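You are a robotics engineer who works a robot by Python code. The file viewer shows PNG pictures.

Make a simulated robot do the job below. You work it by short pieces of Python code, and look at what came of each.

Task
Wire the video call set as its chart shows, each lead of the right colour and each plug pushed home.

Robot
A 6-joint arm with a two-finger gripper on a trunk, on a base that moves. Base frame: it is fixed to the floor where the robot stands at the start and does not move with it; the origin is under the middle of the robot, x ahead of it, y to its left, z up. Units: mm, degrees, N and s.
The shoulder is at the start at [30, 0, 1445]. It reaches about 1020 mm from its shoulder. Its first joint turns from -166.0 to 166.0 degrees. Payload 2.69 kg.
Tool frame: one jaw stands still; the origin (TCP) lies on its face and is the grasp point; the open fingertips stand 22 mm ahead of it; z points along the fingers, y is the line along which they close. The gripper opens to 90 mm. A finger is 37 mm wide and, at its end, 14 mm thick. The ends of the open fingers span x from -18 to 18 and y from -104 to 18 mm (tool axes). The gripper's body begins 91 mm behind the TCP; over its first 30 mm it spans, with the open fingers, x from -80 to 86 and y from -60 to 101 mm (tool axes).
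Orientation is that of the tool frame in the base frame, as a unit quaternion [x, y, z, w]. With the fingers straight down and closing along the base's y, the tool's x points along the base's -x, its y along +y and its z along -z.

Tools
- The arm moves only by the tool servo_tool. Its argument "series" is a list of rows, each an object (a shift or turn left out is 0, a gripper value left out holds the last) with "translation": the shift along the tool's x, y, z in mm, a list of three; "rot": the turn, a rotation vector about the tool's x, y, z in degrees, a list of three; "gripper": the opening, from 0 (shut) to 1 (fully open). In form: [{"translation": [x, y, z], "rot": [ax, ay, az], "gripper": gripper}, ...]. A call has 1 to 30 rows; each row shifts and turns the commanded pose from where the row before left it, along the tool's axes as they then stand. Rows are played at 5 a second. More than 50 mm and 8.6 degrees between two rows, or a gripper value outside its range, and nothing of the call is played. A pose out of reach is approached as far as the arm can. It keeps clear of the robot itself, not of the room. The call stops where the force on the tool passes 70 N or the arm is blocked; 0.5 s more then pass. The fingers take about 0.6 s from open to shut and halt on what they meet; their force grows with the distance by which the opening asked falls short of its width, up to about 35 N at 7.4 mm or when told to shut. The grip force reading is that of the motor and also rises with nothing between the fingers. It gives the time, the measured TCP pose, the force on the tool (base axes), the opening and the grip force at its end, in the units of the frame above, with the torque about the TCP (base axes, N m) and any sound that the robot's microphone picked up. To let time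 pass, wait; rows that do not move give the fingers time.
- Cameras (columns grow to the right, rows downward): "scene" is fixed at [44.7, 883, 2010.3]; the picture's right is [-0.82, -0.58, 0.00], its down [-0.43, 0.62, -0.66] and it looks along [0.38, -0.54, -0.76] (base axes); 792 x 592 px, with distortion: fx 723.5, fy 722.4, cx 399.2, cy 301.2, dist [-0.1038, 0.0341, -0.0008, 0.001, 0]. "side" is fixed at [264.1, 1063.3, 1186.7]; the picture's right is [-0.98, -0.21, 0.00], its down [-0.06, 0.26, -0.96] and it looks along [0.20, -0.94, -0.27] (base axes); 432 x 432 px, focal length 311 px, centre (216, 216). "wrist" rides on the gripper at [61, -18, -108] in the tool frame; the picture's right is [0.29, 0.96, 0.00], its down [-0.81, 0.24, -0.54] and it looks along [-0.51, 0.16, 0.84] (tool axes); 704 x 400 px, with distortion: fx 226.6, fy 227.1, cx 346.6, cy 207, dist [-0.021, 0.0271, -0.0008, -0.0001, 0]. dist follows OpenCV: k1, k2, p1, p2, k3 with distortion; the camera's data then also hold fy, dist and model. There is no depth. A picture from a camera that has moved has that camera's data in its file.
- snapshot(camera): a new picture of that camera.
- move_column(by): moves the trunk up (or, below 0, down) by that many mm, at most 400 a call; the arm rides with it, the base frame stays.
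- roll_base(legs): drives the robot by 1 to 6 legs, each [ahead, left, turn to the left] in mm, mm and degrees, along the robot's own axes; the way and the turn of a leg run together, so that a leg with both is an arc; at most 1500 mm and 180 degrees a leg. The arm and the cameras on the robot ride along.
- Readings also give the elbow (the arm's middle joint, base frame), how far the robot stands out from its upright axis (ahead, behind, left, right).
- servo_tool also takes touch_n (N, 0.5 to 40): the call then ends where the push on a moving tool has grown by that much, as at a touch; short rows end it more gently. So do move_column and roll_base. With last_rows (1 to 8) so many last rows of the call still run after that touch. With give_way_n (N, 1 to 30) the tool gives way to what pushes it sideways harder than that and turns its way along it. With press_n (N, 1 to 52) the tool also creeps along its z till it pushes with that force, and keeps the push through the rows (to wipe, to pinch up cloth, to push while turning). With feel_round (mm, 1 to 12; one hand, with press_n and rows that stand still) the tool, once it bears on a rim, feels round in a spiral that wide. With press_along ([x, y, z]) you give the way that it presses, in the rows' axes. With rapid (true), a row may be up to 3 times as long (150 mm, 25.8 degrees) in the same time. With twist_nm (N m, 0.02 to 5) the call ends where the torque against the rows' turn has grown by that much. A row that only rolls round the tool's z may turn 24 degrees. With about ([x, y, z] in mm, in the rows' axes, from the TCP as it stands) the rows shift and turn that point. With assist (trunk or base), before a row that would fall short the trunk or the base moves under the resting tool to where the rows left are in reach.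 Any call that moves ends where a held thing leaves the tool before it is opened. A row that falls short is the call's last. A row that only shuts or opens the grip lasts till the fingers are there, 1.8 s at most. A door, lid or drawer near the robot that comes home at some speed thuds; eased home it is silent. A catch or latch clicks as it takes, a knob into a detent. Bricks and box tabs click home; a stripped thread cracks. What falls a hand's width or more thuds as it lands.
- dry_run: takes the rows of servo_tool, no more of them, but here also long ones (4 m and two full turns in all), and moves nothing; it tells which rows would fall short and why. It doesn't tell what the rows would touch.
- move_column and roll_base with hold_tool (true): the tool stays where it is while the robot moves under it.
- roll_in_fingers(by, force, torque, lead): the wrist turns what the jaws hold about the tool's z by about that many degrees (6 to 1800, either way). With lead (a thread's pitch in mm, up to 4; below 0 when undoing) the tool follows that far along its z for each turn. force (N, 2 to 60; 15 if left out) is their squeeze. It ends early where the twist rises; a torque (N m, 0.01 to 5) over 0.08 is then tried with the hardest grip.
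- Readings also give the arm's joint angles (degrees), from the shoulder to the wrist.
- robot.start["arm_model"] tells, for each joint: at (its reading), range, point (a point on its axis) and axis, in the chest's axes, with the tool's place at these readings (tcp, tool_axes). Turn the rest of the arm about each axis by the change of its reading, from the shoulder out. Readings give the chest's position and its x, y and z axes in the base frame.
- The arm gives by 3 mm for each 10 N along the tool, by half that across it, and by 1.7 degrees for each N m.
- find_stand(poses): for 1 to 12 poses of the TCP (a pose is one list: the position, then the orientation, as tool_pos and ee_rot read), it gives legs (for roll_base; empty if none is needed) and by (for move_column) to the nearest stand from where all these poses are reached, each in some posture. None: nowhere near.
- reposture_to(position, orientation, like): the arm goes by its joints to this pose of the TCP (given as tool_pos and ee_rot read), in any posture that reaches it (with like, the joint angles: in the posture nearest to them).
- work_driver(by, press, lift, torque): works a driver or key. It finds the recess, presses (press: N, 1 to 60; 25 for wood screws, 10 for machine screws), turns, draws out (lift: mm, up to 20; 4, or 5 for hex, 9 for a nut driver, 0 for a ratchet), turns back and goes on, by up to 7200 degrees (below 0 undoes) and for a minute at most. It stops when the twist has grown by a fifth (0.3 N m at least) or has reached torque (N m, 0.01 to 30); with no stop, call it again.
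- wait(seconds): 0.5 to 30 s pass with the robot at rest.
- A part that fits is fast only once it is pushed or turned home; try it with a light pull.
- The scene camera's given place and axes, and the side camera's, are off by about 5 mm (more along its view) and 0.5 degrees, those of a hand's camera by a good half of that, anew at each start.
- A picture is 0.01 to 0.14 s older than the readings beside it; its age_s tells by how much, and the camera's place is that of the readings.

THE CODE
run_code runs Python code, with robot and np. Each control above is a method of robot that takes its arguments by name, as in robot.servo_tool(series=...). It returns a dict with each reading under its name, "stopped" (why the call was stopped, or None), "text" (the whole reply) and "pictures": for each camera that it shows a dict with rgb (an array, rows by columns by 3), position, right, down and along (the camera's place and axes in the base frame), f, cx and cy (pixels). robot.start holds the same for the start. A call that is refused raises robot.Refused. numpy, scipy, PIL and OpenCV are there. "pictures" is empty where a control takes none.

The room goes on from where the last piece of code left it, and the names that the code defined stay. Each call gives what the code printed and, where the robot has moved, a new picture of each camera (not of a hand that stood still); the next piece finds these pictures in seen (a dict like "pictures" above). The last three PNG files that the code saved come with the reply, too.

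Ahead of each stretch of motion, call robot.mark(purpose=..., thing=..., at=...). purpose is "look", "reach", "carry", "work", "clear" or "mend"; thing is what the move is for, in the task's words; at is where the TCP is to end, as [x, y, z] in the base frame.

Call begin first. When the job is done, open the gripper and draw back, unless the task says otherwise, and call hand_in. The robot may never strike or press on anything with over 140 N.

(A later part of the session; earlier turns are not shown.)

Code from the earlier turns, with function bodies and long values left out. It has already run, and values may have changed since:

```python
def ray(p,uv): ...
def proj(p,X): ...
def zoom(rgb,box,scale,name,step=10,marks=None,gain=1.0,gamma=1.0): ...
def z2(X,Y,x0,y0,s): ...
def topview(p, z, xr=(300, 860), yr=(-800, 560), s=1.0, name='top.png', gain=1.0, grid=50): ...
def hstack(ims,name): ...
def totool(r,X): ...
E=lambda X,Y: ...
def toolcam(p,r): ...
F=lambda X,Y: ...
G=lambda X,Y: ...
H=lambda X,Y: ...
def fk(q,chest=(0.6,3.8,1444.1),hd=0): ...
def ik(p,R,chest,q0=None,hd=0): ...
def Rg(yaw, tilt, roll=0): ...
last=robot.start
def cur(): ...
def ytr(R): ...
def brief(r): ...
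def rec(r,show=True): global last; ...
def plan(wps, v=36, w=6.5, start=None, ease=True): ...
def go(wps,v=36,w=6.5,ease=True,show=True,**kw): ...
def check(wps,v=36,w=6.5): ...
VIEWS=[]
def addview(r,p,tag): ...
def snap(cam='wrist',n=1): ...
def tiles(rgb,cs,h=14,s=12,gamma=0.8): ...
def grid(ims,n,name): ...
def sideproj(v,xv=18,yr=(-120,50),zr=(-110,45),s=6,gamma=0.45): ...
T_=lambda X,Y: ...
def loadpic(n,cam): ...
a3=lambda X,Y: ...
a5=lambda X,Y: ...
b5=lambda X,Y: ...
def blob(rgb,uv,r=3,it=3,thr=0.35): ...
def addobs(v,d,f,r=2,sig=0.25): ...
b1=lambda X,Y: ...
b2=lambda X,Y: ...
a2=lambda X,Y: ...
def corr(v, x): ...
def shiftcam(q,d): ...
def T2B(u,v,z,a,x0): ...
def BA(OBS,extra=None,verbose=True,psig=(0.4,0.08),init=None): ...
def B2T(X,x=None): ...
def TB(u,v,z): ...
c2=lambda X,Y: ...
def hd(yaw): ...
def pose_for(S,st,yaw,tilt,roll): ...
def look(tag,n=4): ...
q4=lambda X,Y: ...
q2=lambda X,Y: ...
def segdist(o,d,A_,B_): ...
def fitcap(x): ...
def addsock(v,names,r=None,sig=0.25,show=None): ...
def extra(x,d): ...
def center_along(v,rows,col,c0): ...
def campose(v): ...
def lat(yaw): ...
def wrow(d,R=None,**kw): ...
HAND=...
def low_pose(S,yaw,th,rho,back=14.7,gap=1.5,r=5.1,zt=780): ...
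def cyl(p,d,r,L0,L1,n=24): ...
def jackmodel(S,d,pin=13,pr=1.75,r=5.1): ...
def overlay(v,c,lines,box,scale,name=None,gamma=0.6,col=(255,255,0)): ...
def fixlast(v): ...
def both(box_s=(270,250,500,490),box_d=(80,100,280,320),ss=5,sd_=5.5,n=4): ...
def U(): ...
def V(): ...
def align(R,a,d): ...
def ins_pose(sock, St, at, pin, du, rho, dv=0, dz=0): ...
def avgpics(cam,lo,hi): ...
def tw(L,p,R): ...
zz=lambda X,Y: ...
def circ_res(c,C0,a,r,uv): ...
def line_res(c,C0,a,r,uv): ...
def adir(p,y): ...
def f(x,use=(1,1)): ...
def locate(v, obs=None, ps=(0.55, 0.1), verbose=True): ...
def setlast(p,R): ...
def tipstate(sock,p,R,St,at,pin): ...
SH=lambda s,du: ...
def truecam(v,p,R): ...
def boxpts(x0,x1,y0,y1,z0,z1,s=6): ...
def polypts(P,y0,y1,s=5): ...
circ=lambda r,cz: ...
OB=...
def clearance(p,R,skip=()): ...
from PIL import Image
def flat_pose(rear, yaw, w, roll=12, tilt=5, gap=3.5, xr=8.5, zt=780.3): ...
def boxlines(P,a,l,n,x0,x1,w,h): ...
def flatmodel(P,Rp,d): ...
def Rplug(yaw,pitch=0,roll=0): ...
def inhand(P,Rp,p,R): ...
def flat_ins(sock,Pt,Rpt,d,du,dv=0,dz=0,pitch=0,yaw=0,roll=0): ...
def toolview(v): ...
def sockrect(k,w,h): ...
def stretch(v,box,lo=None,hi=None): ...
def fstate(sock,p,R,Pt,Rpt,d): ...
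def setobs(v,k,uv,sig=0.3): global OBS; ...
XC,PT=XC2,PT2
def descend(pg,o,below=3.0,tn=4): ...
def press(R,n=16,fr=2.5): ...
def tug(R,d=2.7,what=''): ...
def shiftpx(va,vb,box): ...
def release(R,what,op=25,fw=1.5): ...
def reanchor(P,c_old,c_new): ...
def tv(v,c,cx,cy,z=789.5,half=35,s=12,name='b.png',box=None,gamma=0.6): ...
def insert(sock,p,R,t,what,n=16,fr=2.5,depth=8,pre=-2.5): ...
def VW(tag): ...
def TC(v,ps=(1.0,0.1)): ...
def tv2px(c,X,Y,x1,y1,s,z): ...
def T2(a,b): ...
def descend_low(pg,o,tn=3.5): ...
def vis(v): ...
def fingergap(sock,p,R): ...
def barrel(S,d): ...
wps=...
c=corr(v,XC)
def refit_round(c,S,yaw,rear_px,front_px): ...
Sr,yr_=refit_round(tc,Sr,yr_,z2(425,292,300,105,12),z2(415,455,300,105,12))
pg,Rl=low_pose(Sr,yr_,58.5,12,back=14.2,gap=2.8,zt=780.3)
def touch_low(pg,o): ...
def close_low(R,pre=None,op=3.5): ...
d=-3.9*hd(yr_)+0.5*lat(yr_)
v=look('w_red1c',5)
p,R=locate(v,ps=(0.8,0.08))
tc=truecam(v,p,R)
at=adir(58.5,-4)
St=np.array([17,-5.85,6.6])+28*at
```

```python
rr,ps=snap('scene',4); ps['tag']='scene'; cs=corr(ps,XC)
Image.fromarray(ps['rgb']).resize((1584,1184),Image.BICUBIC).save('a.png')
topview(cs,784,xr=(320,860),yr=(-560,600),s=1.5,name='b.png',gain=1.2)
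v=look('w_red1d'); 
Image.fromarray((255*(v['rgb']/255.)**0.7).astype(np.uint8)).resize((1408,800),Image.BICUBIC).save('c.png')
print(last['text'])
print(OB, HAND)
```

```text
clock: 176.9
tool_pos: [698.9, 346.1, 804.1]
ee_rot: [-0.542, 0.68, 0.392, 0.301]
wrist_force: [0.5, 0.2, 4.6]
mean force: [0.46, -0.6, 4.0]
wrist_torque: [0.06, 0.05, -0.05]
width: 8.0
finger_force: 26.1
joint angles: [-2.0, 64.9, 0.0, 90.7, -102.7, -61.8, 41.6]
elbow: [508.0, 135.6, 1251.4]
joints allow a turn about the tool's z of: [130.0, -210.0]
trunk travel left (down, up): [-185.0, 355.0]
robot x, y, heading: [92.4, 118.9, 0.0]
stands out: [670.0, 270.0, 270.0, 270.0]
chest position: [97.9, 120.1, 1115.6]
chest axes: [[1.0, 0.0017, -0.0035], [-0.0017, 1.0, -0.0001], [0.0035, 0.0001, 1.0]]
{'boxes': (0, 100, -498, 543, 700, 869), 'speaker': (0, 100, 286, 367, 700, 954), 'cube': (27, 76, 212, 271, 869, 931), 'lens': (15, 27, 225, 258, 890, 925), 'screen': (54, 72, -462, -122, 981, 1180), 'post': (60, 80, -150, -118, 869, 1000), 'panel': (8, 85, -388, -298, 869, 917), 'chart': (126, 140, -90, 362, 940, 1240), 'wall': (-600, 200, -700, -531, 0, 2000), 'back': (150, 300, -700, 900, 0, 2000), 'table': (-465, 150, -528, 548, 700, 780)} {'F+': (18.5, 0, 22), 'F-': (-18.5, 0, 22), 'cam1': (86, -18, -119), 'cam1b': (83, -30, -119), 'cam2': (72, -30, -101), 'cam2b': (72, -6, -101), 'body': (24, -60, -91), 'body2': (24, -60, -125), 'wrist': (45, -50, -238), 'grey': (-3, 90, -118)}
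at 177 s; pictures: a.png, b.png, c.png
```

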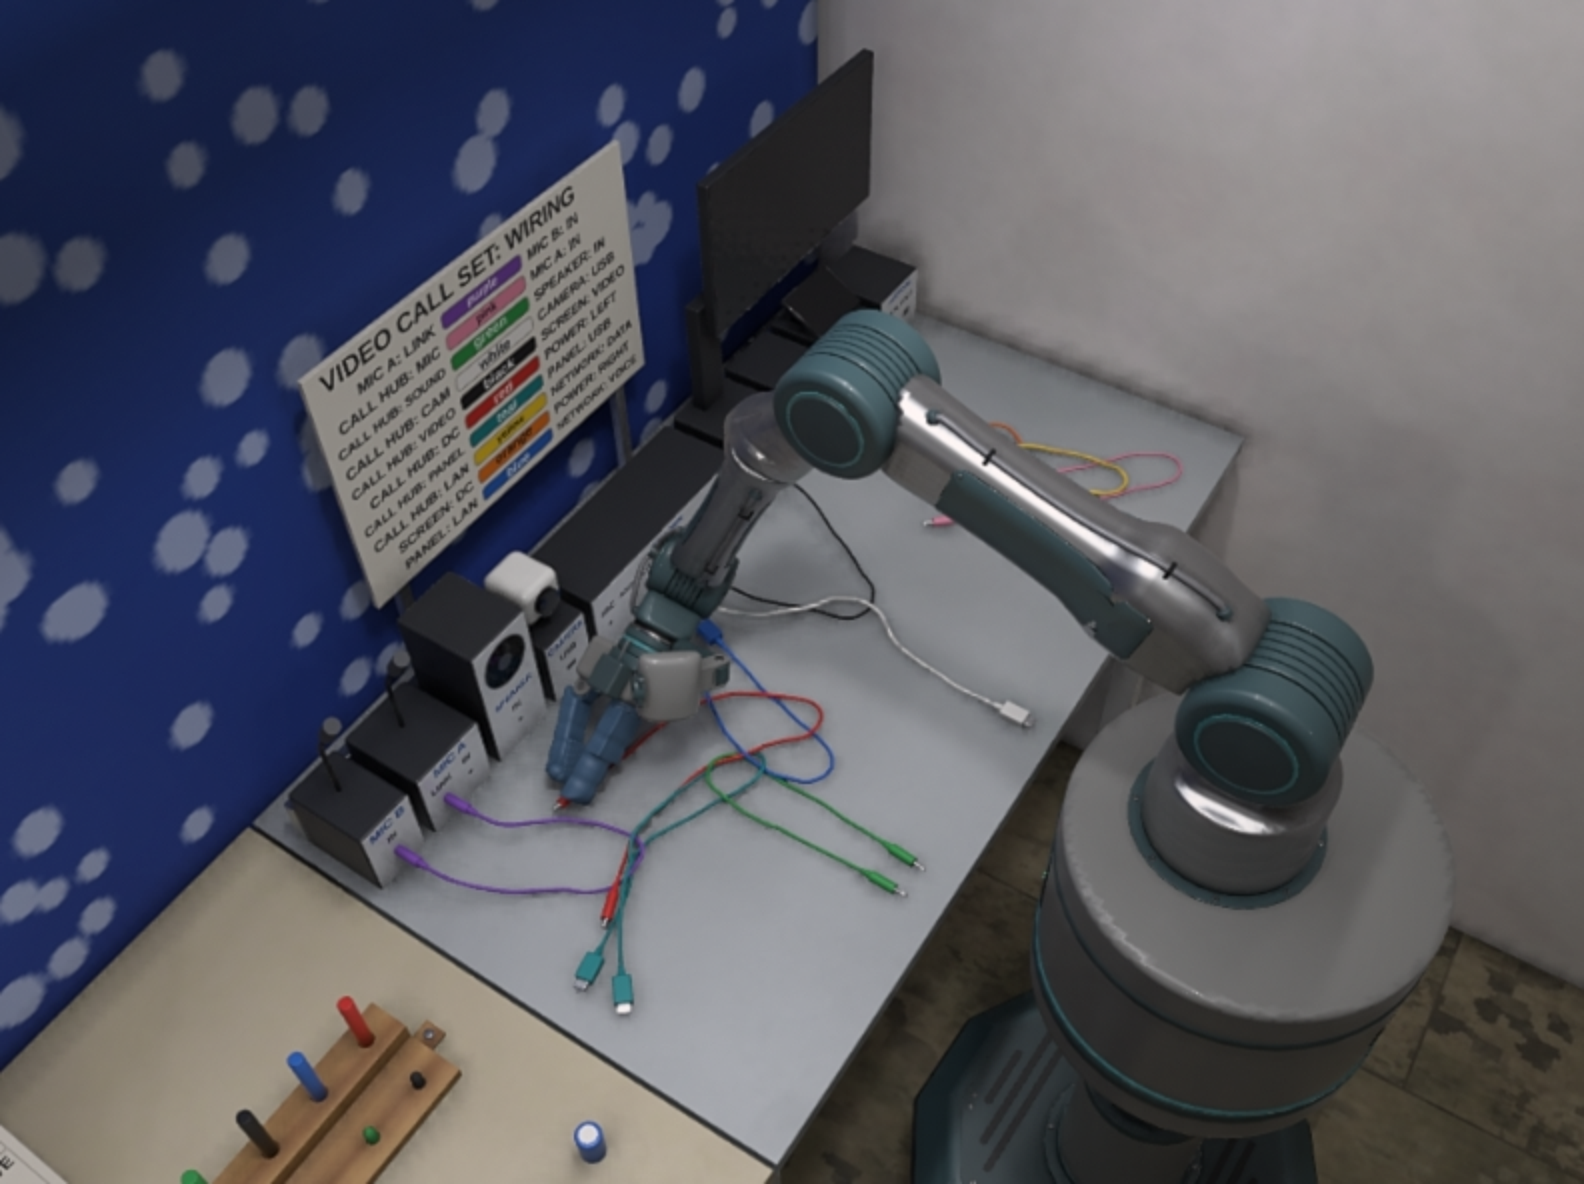

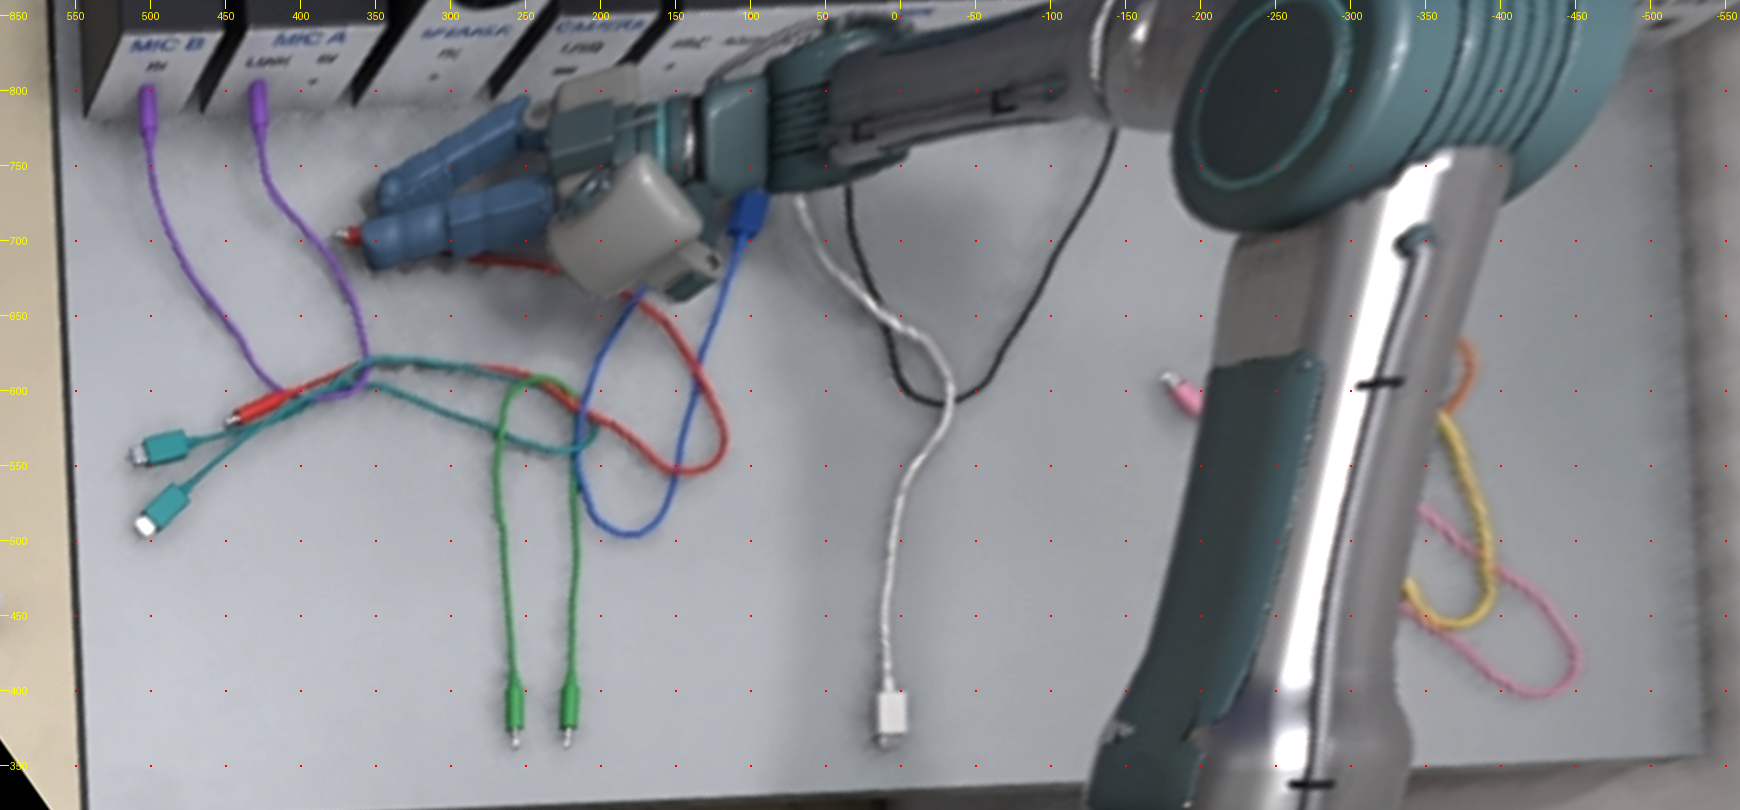

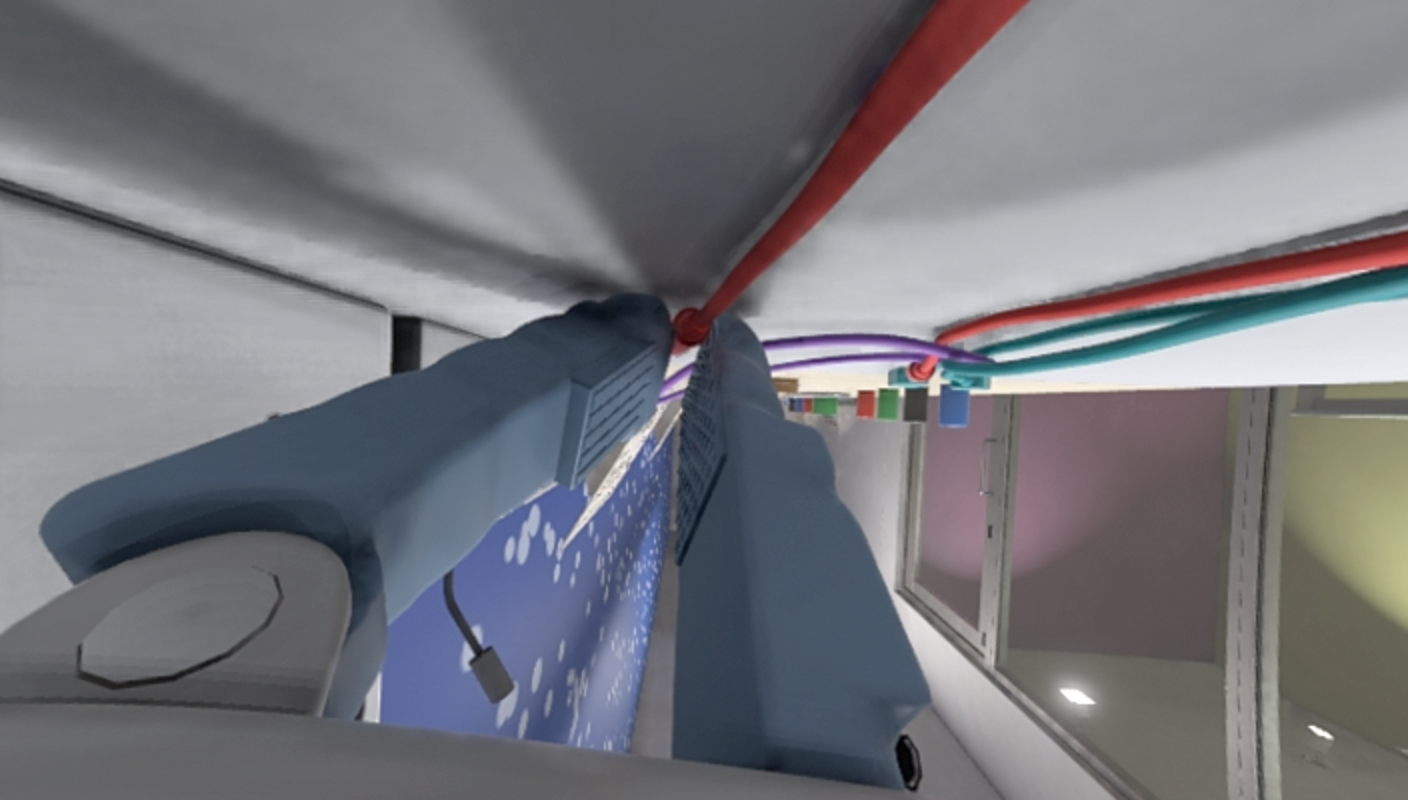

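```python
print(ytr(cur()[1]),cur()[0])
pi_,oi=ins_pose('pL',St,at,8,-8,8); print(pi_,oi,clearance(pi_,Rg(*oi)))
wps=[([697,343,825],(83,58.5,12)),([700,270,885],(62,58.5,11)),([715,120,915],(25,58.5,9)),([715,-100,900],(5,58.5,8))]
check(wps)
rows,Q=plan(wps)
for x in Q: print(x[:3].round(),clearance(x[:3],Rg(*x[3:])))
```

```text
[83.72 58.66 11.91] [696.8  344.35 804.  ]
[ 772.17 -218.82  833.18] [ 6.49 59.06  7.98] [(np.float64(36.1), 'cam', 'table'), (np.float64(43.9), 'finger', 'table'), (np.float64(52.6), 'finger', 'boxes')]
0 [696.95 343.44 821.22  83.22  58.51  11.99] [  -2.27   62.88    0.     92.27 -102.49  -61.64   42.5 ] 0.0
1 [697.66 328.72 850.59  78.42  58.5   11.83] [ -0.89  58.05   0.    97.66 -99.15 -60.07  42.  ] 0.0
2 [698.43 307.05 867.32  72.2   58.5   11.52] [  1.07  54.48   0.   102.95 -94.2  -58.08  39.91] 0.0
3 [699.3  284.65 879.09  65.98  58.5   11.2 ] [  2.99  51.64   0.   107.54 -88.96 -56.34  37.53] 0.0
4 [700.55 261.82 887.89  59.76  58.5   10.89] [  4.83  49.31   0.   111.53 -83.47 -54.86  35.04] 0.0
5 [702.8  240.03 895.15  53.55  58.5   10.56] [  6.38  47.34   0.   114.94 -77.67 -53.55  32.61] 0.0
6 [705.71 218.53 901.45  47.33  58.5   10.22] [  7.7   45.62   0.   117.89 -71.62 -52.39  30.24] 0.0
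7 [708.88 196.19 906.86  41.11  58.5    9.88] [  8.92  44.14   0.   120.42 -65.45 -51.41  27.94] 0.0
8 [711.97 171.62 911.27  34.9   58.5    9.53] [ 10.22  42.91   0.   122.55 -59.38 -50.61  25.75] 0.0
9 [714.4  142.27 914.31  28.68  58.5    9.19] [ 11.96  41.99   0.   124.22 -53.81 -50.04  23.72] 0.0
10 [715.   107.86 914.97  23.29  58.5    8.91] [ 14.55  41.6    0.   125.18 -50.2  -49.82  22.25] 0.0
11 [715.    73.38 914.55  18.83  58.5    8.68] [ 17.41  41.58   0.   125.43 -48.15 -49.65  21.43] 0.0
12 [715.    38.92 913.47  14.95  58.5    8.48] [ 20.38  41.82   0.   125.08 -47.09 -49.38  21.11] 0.0
13 [715.     4.49 911.59  11.64  58.5    8.32] [ 23.43  42.33   0.   124.15 -46.95 -49.03  21.23] 0.0
14 [715.   -29.88 908.81   8.89  58.5    8.18] [ 26.54  43.14   0.   122.66 -47.7  -48.6   21.8 ] 0.0
15 [715.   -64.15 905.05   6.7   58.5    8.08] [ 29.67  44.24   0.   120.62 -49.31 -48.13  22.83] 0.0
16 [715.   -89.77 901.56   5.42  58.5    8.02] [ 32.02  45.26   0.   118.71 -51.08 -47.78  23.92] 0.0
17 [ 715.  -100.   900.     5.    58.5    8. ] [ 32.95  45.72   0.   117.86 -51.92 -47.64  24.43] 0.0
[697. 343. 821.] [(np.float64(23.4), 'cam', 'table'), (np.float64(26.6), 'finger', 'boxes'), (np.float64(26.6), 'finger', 'speaker')]
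[698. 329. 851.] [(np.float64(29.0), 'finger', 'boxes'), (np.float64(29.0), 'finger', 'speaker'), (np.float64(47.3), 'body', 'boxes')]
[698. 307. 867.] [(np.float64(35.8), 'finger', 'speaker'), (np.float64(36.9), 'finger', 'boxes'), (np.float64(50.2), 'finger', 'lens')]
[699. 285. 879.] [(np.float64(46.3), 'finger', 'boxes'), (np.float64(52.8), 'finger', 'lens'), (np.float64(56.6), 'finger', 'speaker')]
[701. 262. 888.] [(np.float64(55.2), 'finger', 'boxes'), (np.float64(58.6), 'finger', 'lens'), (np.float64(69.9), 'finger', 'cube')]
[703. 240. 895.] [(np.float64(63.2), 'finger', 'boxes'), (np.float64(72.2), 'finger', 'lens'), (np.float64(78.0), 'finger', 'cube')]
[706. 219. 901.] [(np.float64(70.7), 'finger', 'boxes'), (np.float64(91.3), 'finger', 'lens'), (np.float64(92.9), 'finger', 'cube')]
[709. 196. 907.] [(np.float64(78.0), 'finger', 'boxes'), (np.float64(110.2), 'cam', 'table'), (np.float64(111.0), 'finger', 'lens')]
[712. 172. 911.] [(np.float64(85.2), 'finger', 'boxes'), (np.float64(114.8), 'cam', 'table'), (np.float64(120.6), 'finger', 'table')]
[714. 142. 914.] [(np.float64(92.4), 'finger', 'boxes'), (np.float64(118.0), 'cam', 'table'), (np.float64(124.0), 'finger', 'table')]
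[715. 108. 915.] [(np.float64(99.3), 'finger', 'boxes'), (np.float64(118.8), 'cam', 'table'), (np.float64(125.0), 'finger', 'table')]
[715.  73. 915.] [(np.float64(105.0), 'finger', 'boxes'), (np.float64(118.5), 'cam', 'table'), (np.float64(124.8), 'finger', 'table')]
[715.  39. 913.] [(np.float64(109.8), 'finger', 'boxes'), (np.float64(117.6), 'cam', 'table'), (np.float64(123.9), 'finger', 'table')]
[715.   4. 912.] [(np.float64(113.6), 'finger', 'boxes'), (np.float64(115.8), 'cam', 'table'), (np.float64(122.2), 'finger', 'table')]
[715. -30. 909.] [(np.float64(113.1), 'cam', 'table'), (np.float64(116.2), 'finger', 'boxes'), (np.float64(119.6), 'finger', 'table')]
[715. -64. 905.] [(np.float64(109.4), 'cam', 'table'), (np.float64(116.0), 'finger', 'table'), (np.float64(117.9), 'finger', 'boxes')]
[715. -90. 902.] [(np.float64(105.9), 'cam', 'table'), (np.float64(112.5), 'finger', 'table'), (np.float64(118.5), 'finger', 'boxes')]
[ 715. -100.  900.] [(np.float64(104.4), 'cam', 'table'), (np.float64(111.0), 'finger', 'table'), (np.float64(118.7), 'finger', 'boxes')]
at 177 s; pictures: none, as the robot has not moved
```

```python
robot.mark(purpose='carry',thing='red lead, first plug, to POWER: LEFT',at=[715,-100,900])
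r=go(wps,v=32,w=6)
def scene(n=3,xr=(320,860),yr=(-560,600),s=1.5,name='b.png',z=784):
    global ps,cs
    rr,ps=snap('scene',n); ps['tag']='scene'; cs=corr(ps,XC)
    topview(cs,z,xr=xr,yr=yr,s=s,name=name,gain=1.2)
scene()
```

```text
t 182.0 pos [714.6, -97.5, 898.8] ytr [ 5.   58.41  7.99] F [0.5, -1.2, -0.3] T [0.01, 0.03, -0.02] w 8.0 ff 25.8 stop None
   q [32.8, 45.6, 0.0, 117.8, -51.6, -47.5, 24.3]
   > joints allow a turn about the tool's z of: [140.0, -190.0]
   rows 20 err [-0.4  2.5 -1.2] [-0.   -0.09 -0.01]
at 183 s; pictures: scene, wrist, side, b.png
```

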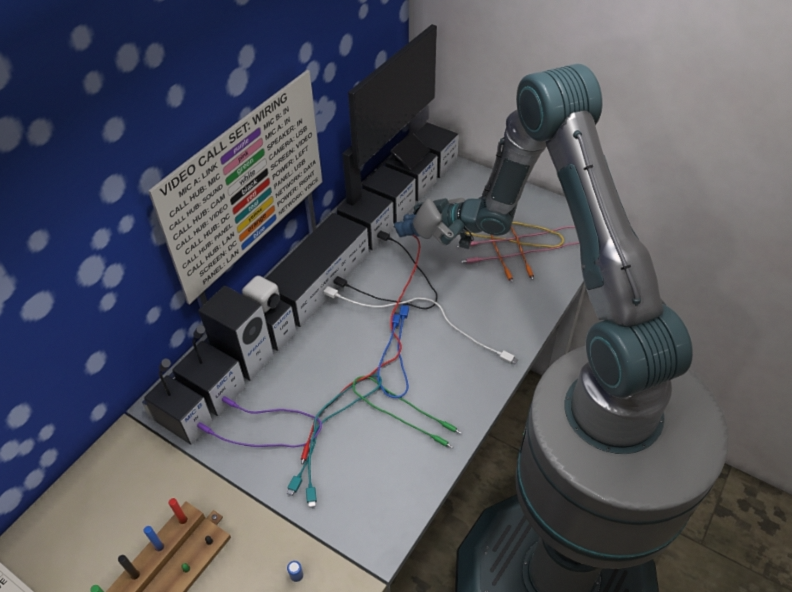

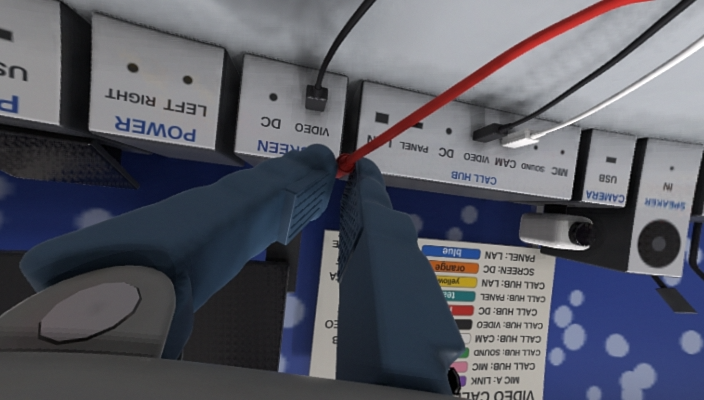

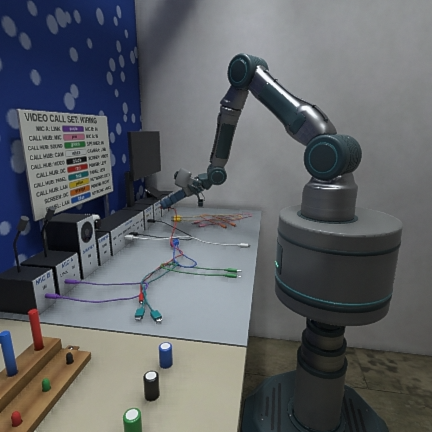

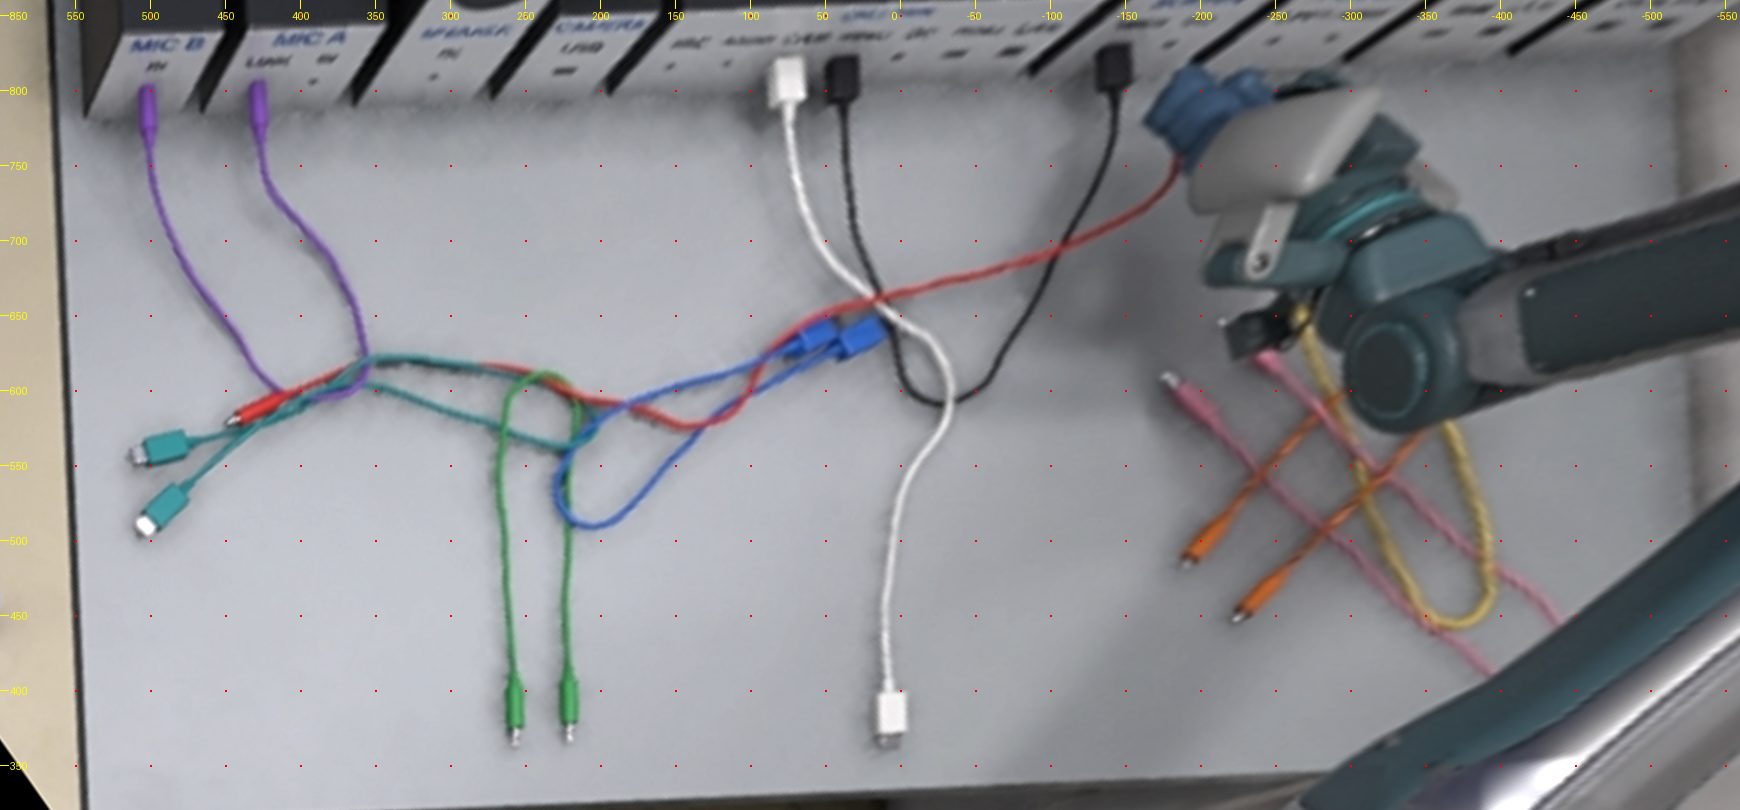

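```python
rr,ps=snap('scene',8); ps['tag']='scene'; cs=corr(ps,XC)
zoom(ps['rgb'],(290,280,450,440),8,'a.png',gamma=0.8)
rr,pp=snap('side',8)
zoom(pp['rgb'],(110,190,250,330),8,'b.png',gamma=0.8)
v=look('w_red1e'); print(vis(v))
c=toolview(v); overlay(v,c,barrel(St,at),(320,135,375,190),16,'c.png')
```

```text
{'spk': [669, 168], 'cam': [609, 160], 'hMIC': [560, 152], 'hSND': [534, 148], 'hCAM': [506, 143], 'hVID': [477, 137], 'hDC': [447, 132], 'hPAN': [415, 125], 'hLAN': [381, 119], 'sVID': [314, 106], 'sDC': [272, 98], 'pL': [188, 81], 'pR': [133, 70]}
at 185 s; pictures: a.png, b.png, c.png
```

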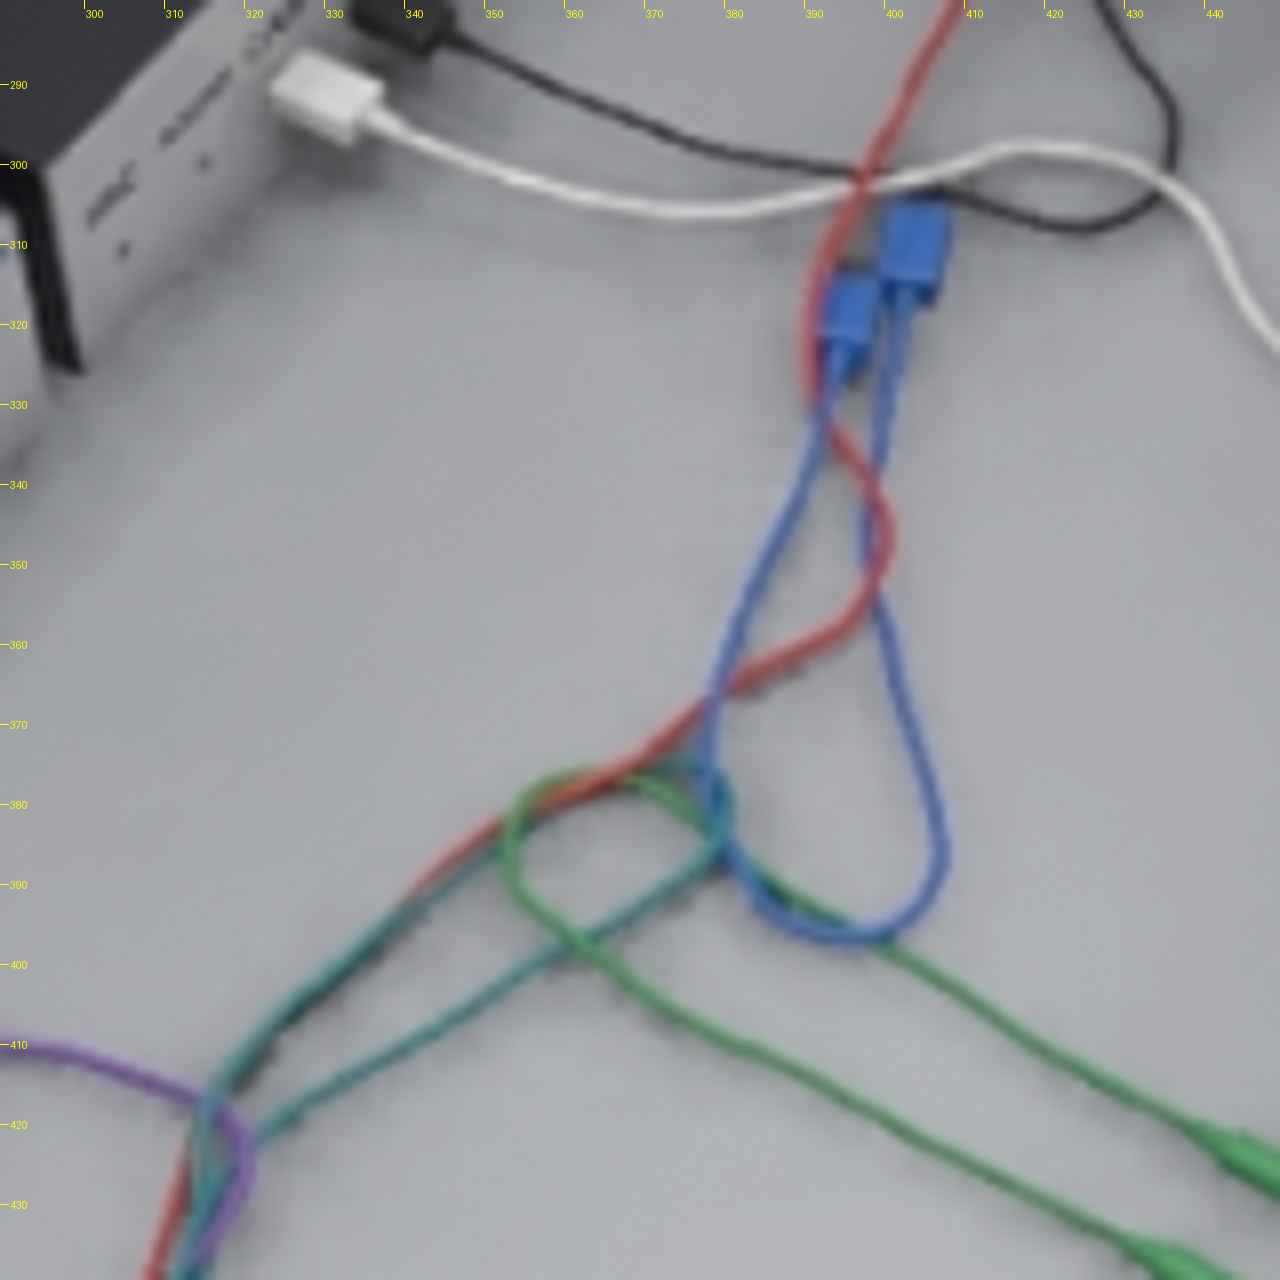

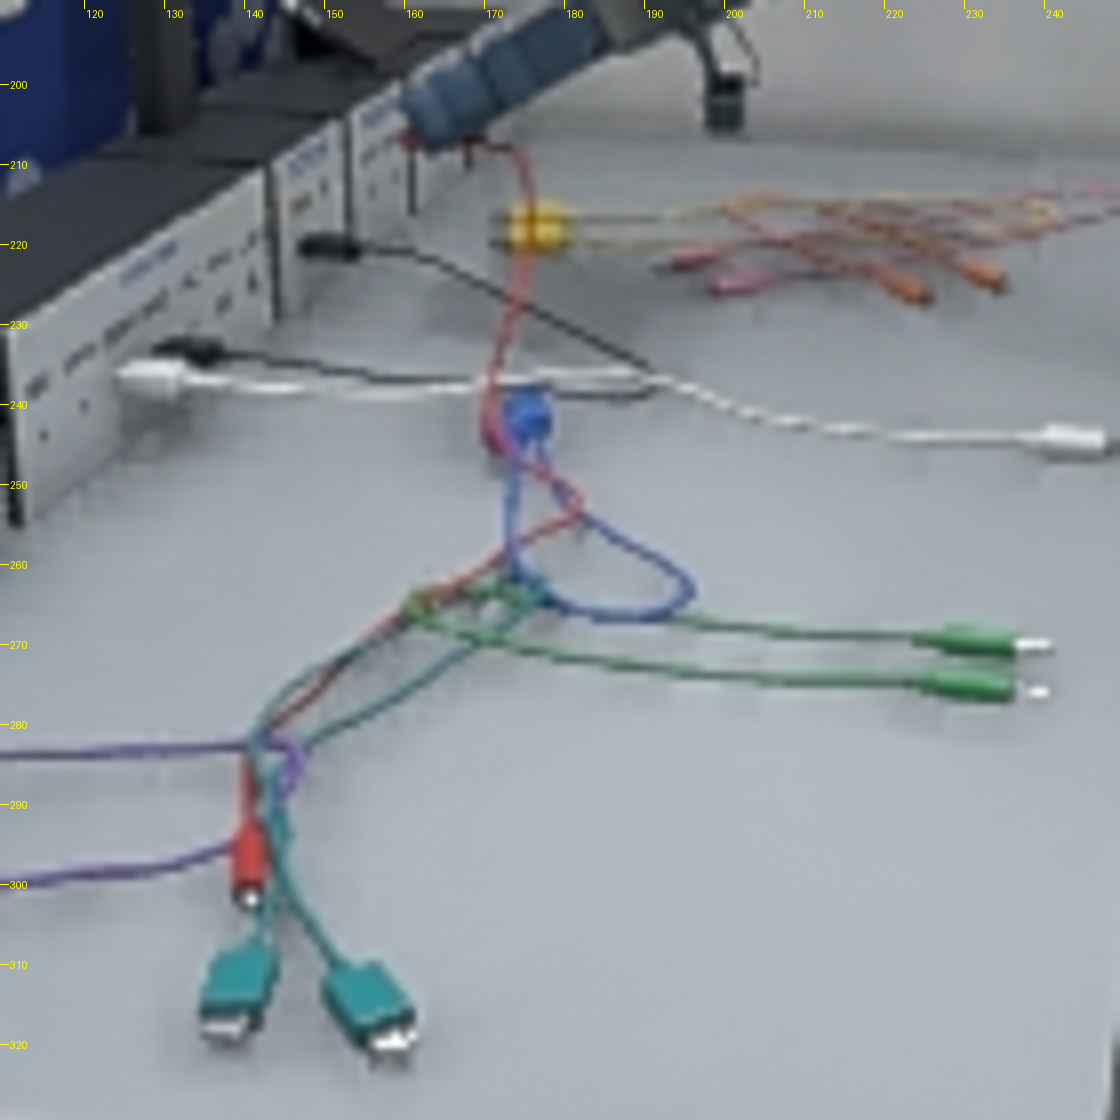

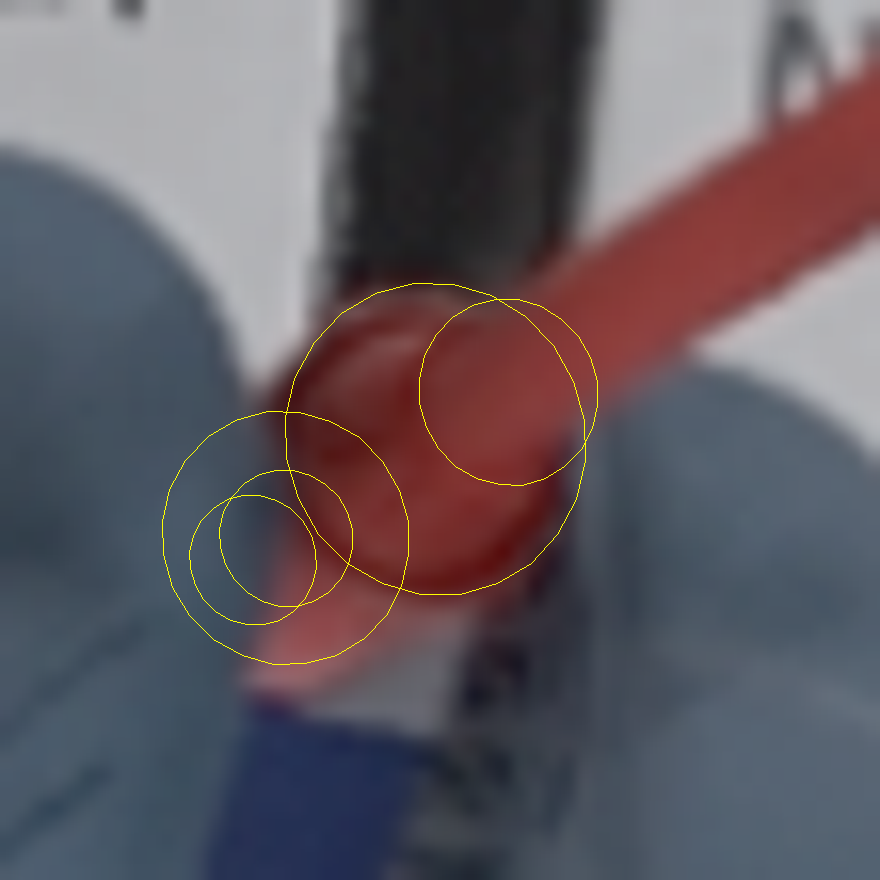

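```python
print([w['tag'] for w in VIEWS][-14:])
rr,ps=snap('scene',16); ps['tag']='scene'; cs=corr(ps,XC)
zoom(ps['rgb'],(275,395,345,515),11,'a.png',gamma=0.8)
ims=[]
for tg in [w['tag'] for w in VIEWS][-6:-1]:
    w=VW(tg); c=corr(w,XC); uv=proj(c,[605,370,786]).astype(int); print(tg,uv,c['position'].round())
    if 30<uv[0]<680 and 20<uv[1]<380:
        box=(uv[0]-50,uv[1]-35,uv[0]+50,uv[1]+35)
        a=(255*(w['rgb']/255.)**0.7).astype(np.uint8)
        ims.append(Image.fromarray(a).crop(box).resize((900,630),Image.BICUBIC).rotate(180))
hstack(ims[:2],'b.png'); 
if len(ims)>2: hstack(ims[2:4],'c.png')
```

```text
['w_P1n', 'w_P1o', 'w_link1', 'w_link2', 'w_link3', 'w_link4', 'w_link5', 'w_link6', 'w_link7', 'w_red1a', 'w_red1b', 'w_red1c', 'w_red1d', 'w_red1e']
w_link7 [568 471] [636. 419. 827.]
w_red1a [483 148] [685. 221. 823.]
w_red1b [489 175] [704. 226. 806.]
w_red1c [482 176] [702. 221. 806.]
w_red1d [482 176] [702. 221. 806.]
at 185 s; pictures: a.png, b.png, c.png
```

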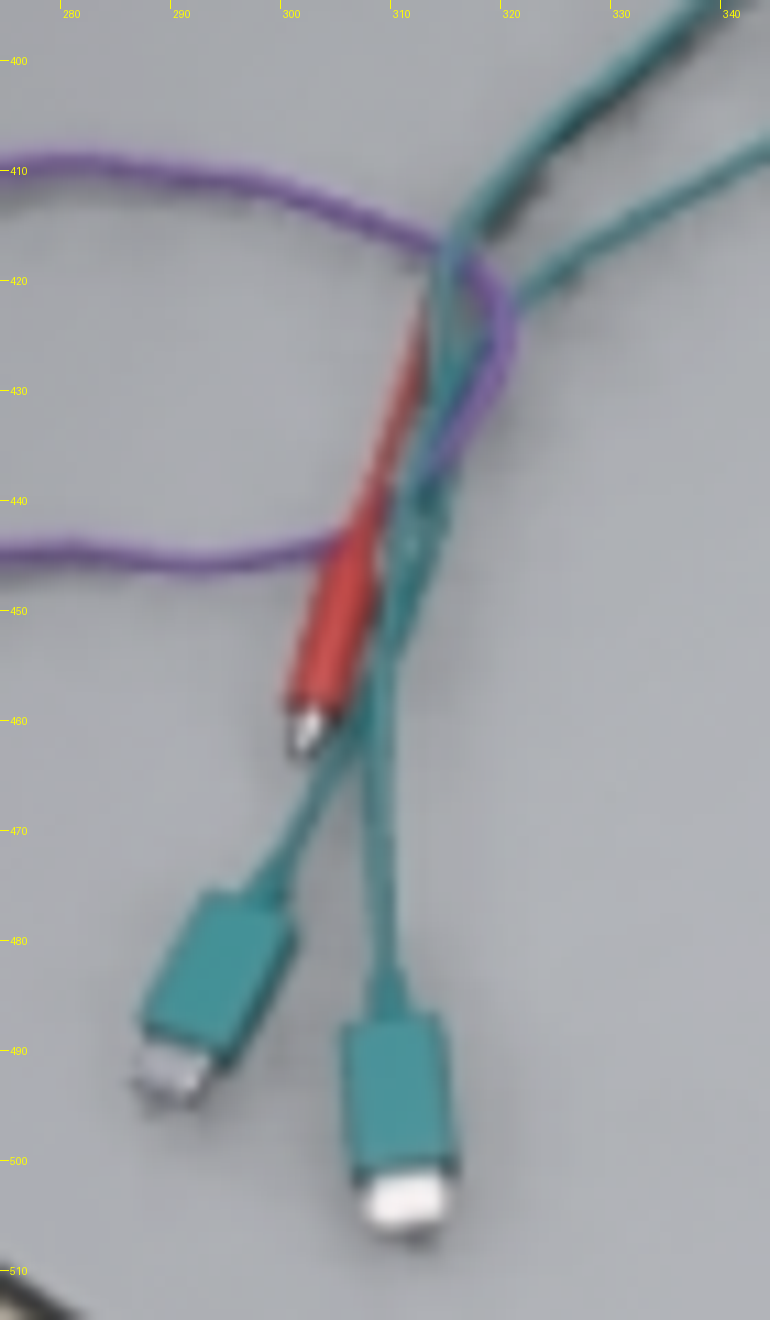

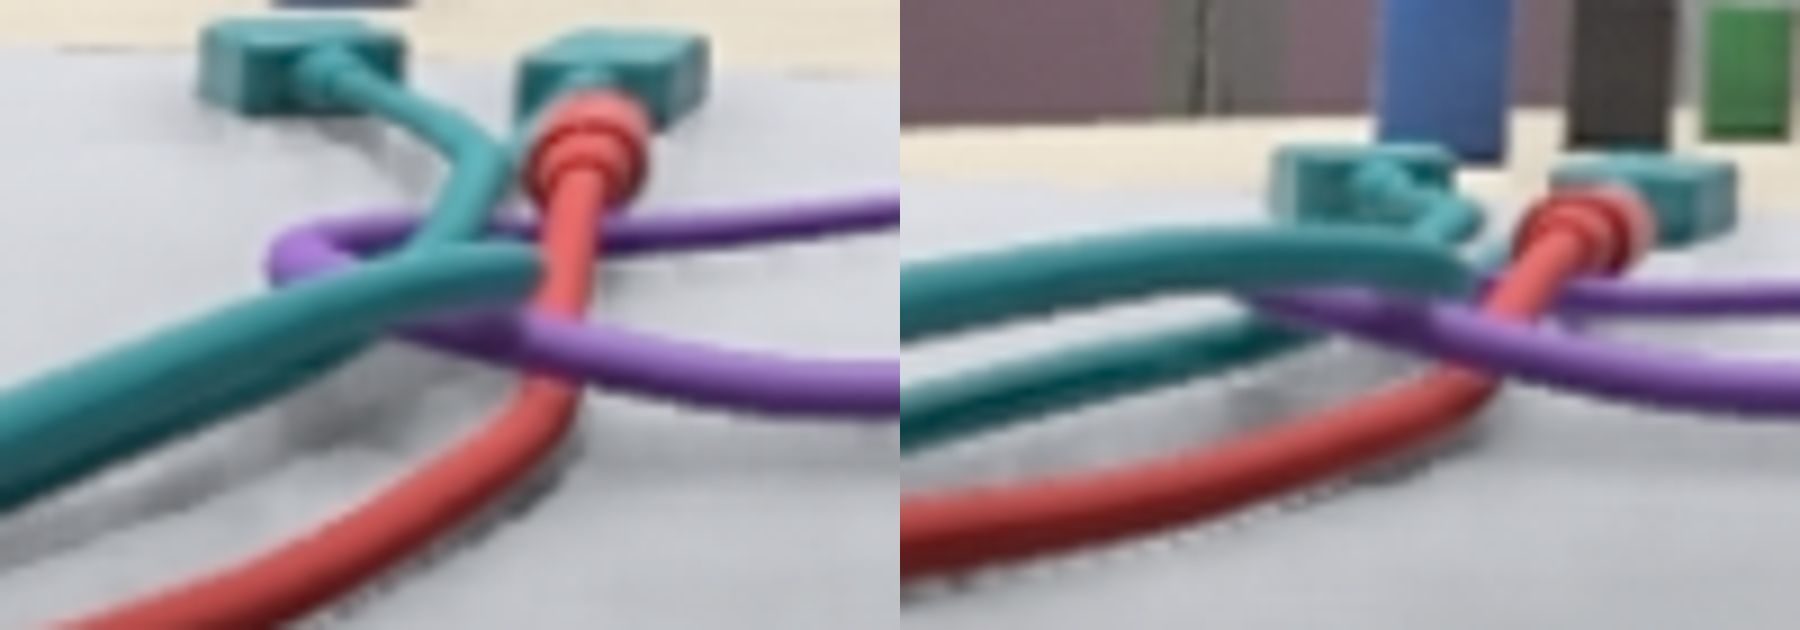

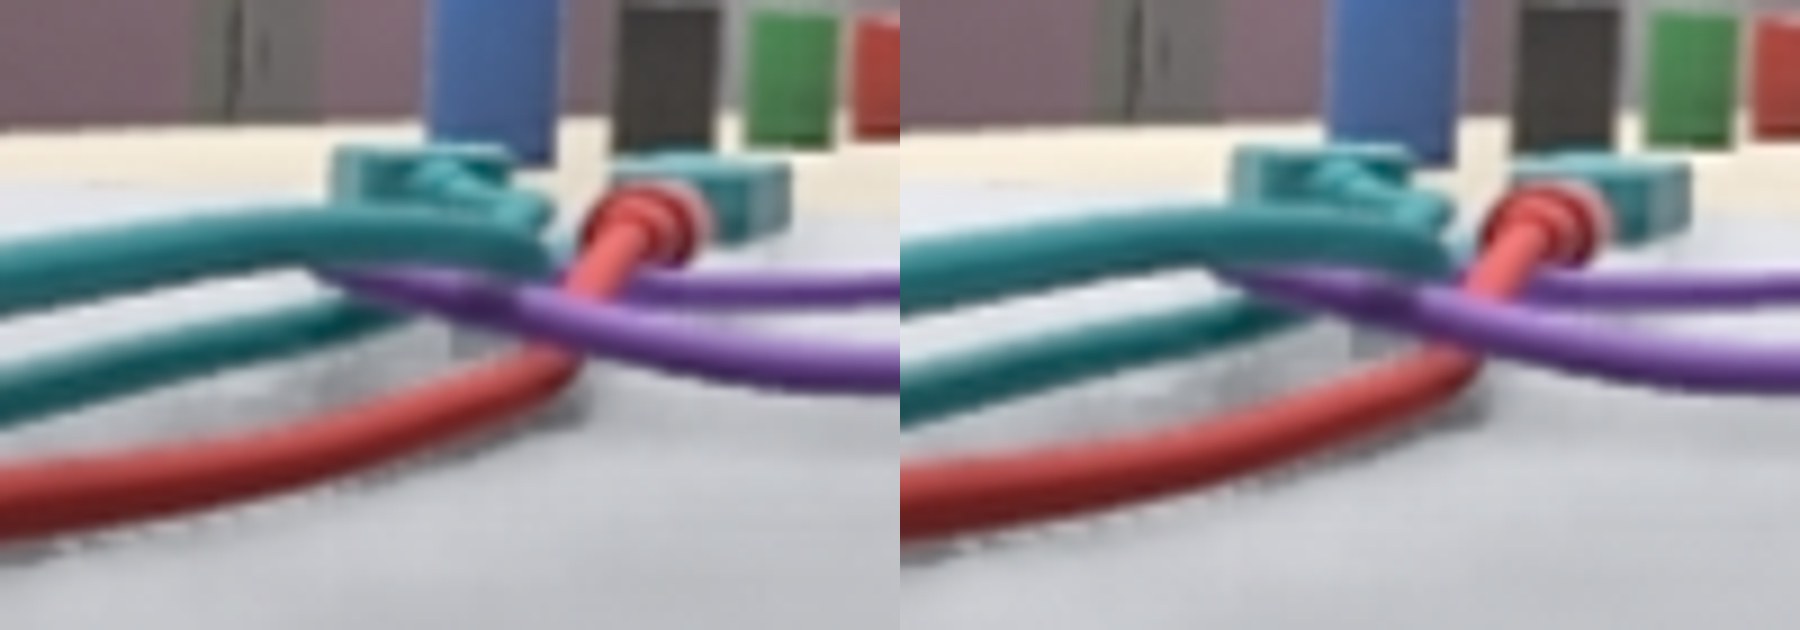

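```python
wps=[([745,-170,885],(0,58.5,8)),([760,-260,872],(-8,58.5,8))]
rows,Q=plan(wps,v=22)
print([clearance(x[:3],Rg(*x[3:]))[0] for x in Q[::3]])
print(clearance(np.array([765,-420,870]),Rg(-15,58.5,8)))
robot.mark(purpose='carry',thing='red lead, drawn out of the tangle',at=[760,-260,872])
r=go(wps,v=22)
scene(6); zoom(ps['rgb'],(270,270,450,520),5,'a.png',gamma=0.8)
```

```text
[(np.float64(101.5), 'cam', 'table'), (np.float64(90.9), 'cam', 'table'), (np.float64(81.8), 'cam', 'table'), (np.float64(76.4), 'cam', 'table')]
[(np.float64(53.2), 'finger', 'wall'), (np.float64(66.9), 'body', 'wall'), (np.float64(74.4), 'cam', 'table')]
t 187.1 pos [760.3, -260.2, 871.7] ytr [-7.83 58.2   7.91] F [0.4, -0.1, 0.2] T [0.06, 0.01, 0.01] w 8.0 ff 25.7 stop None
   q [40.5, 55.8, 0.0, 96.7, -54.7, -39.3, 35.2]
   > joints allow a turn about the tool's z of: [130.0, -200.0]
   rows 10 err [ 0.3 -0.2 -0.3] [ 0.17 -0.3  -0.09]
at 187 s; pictures: scene, wrist, side, b.png, a.png
```

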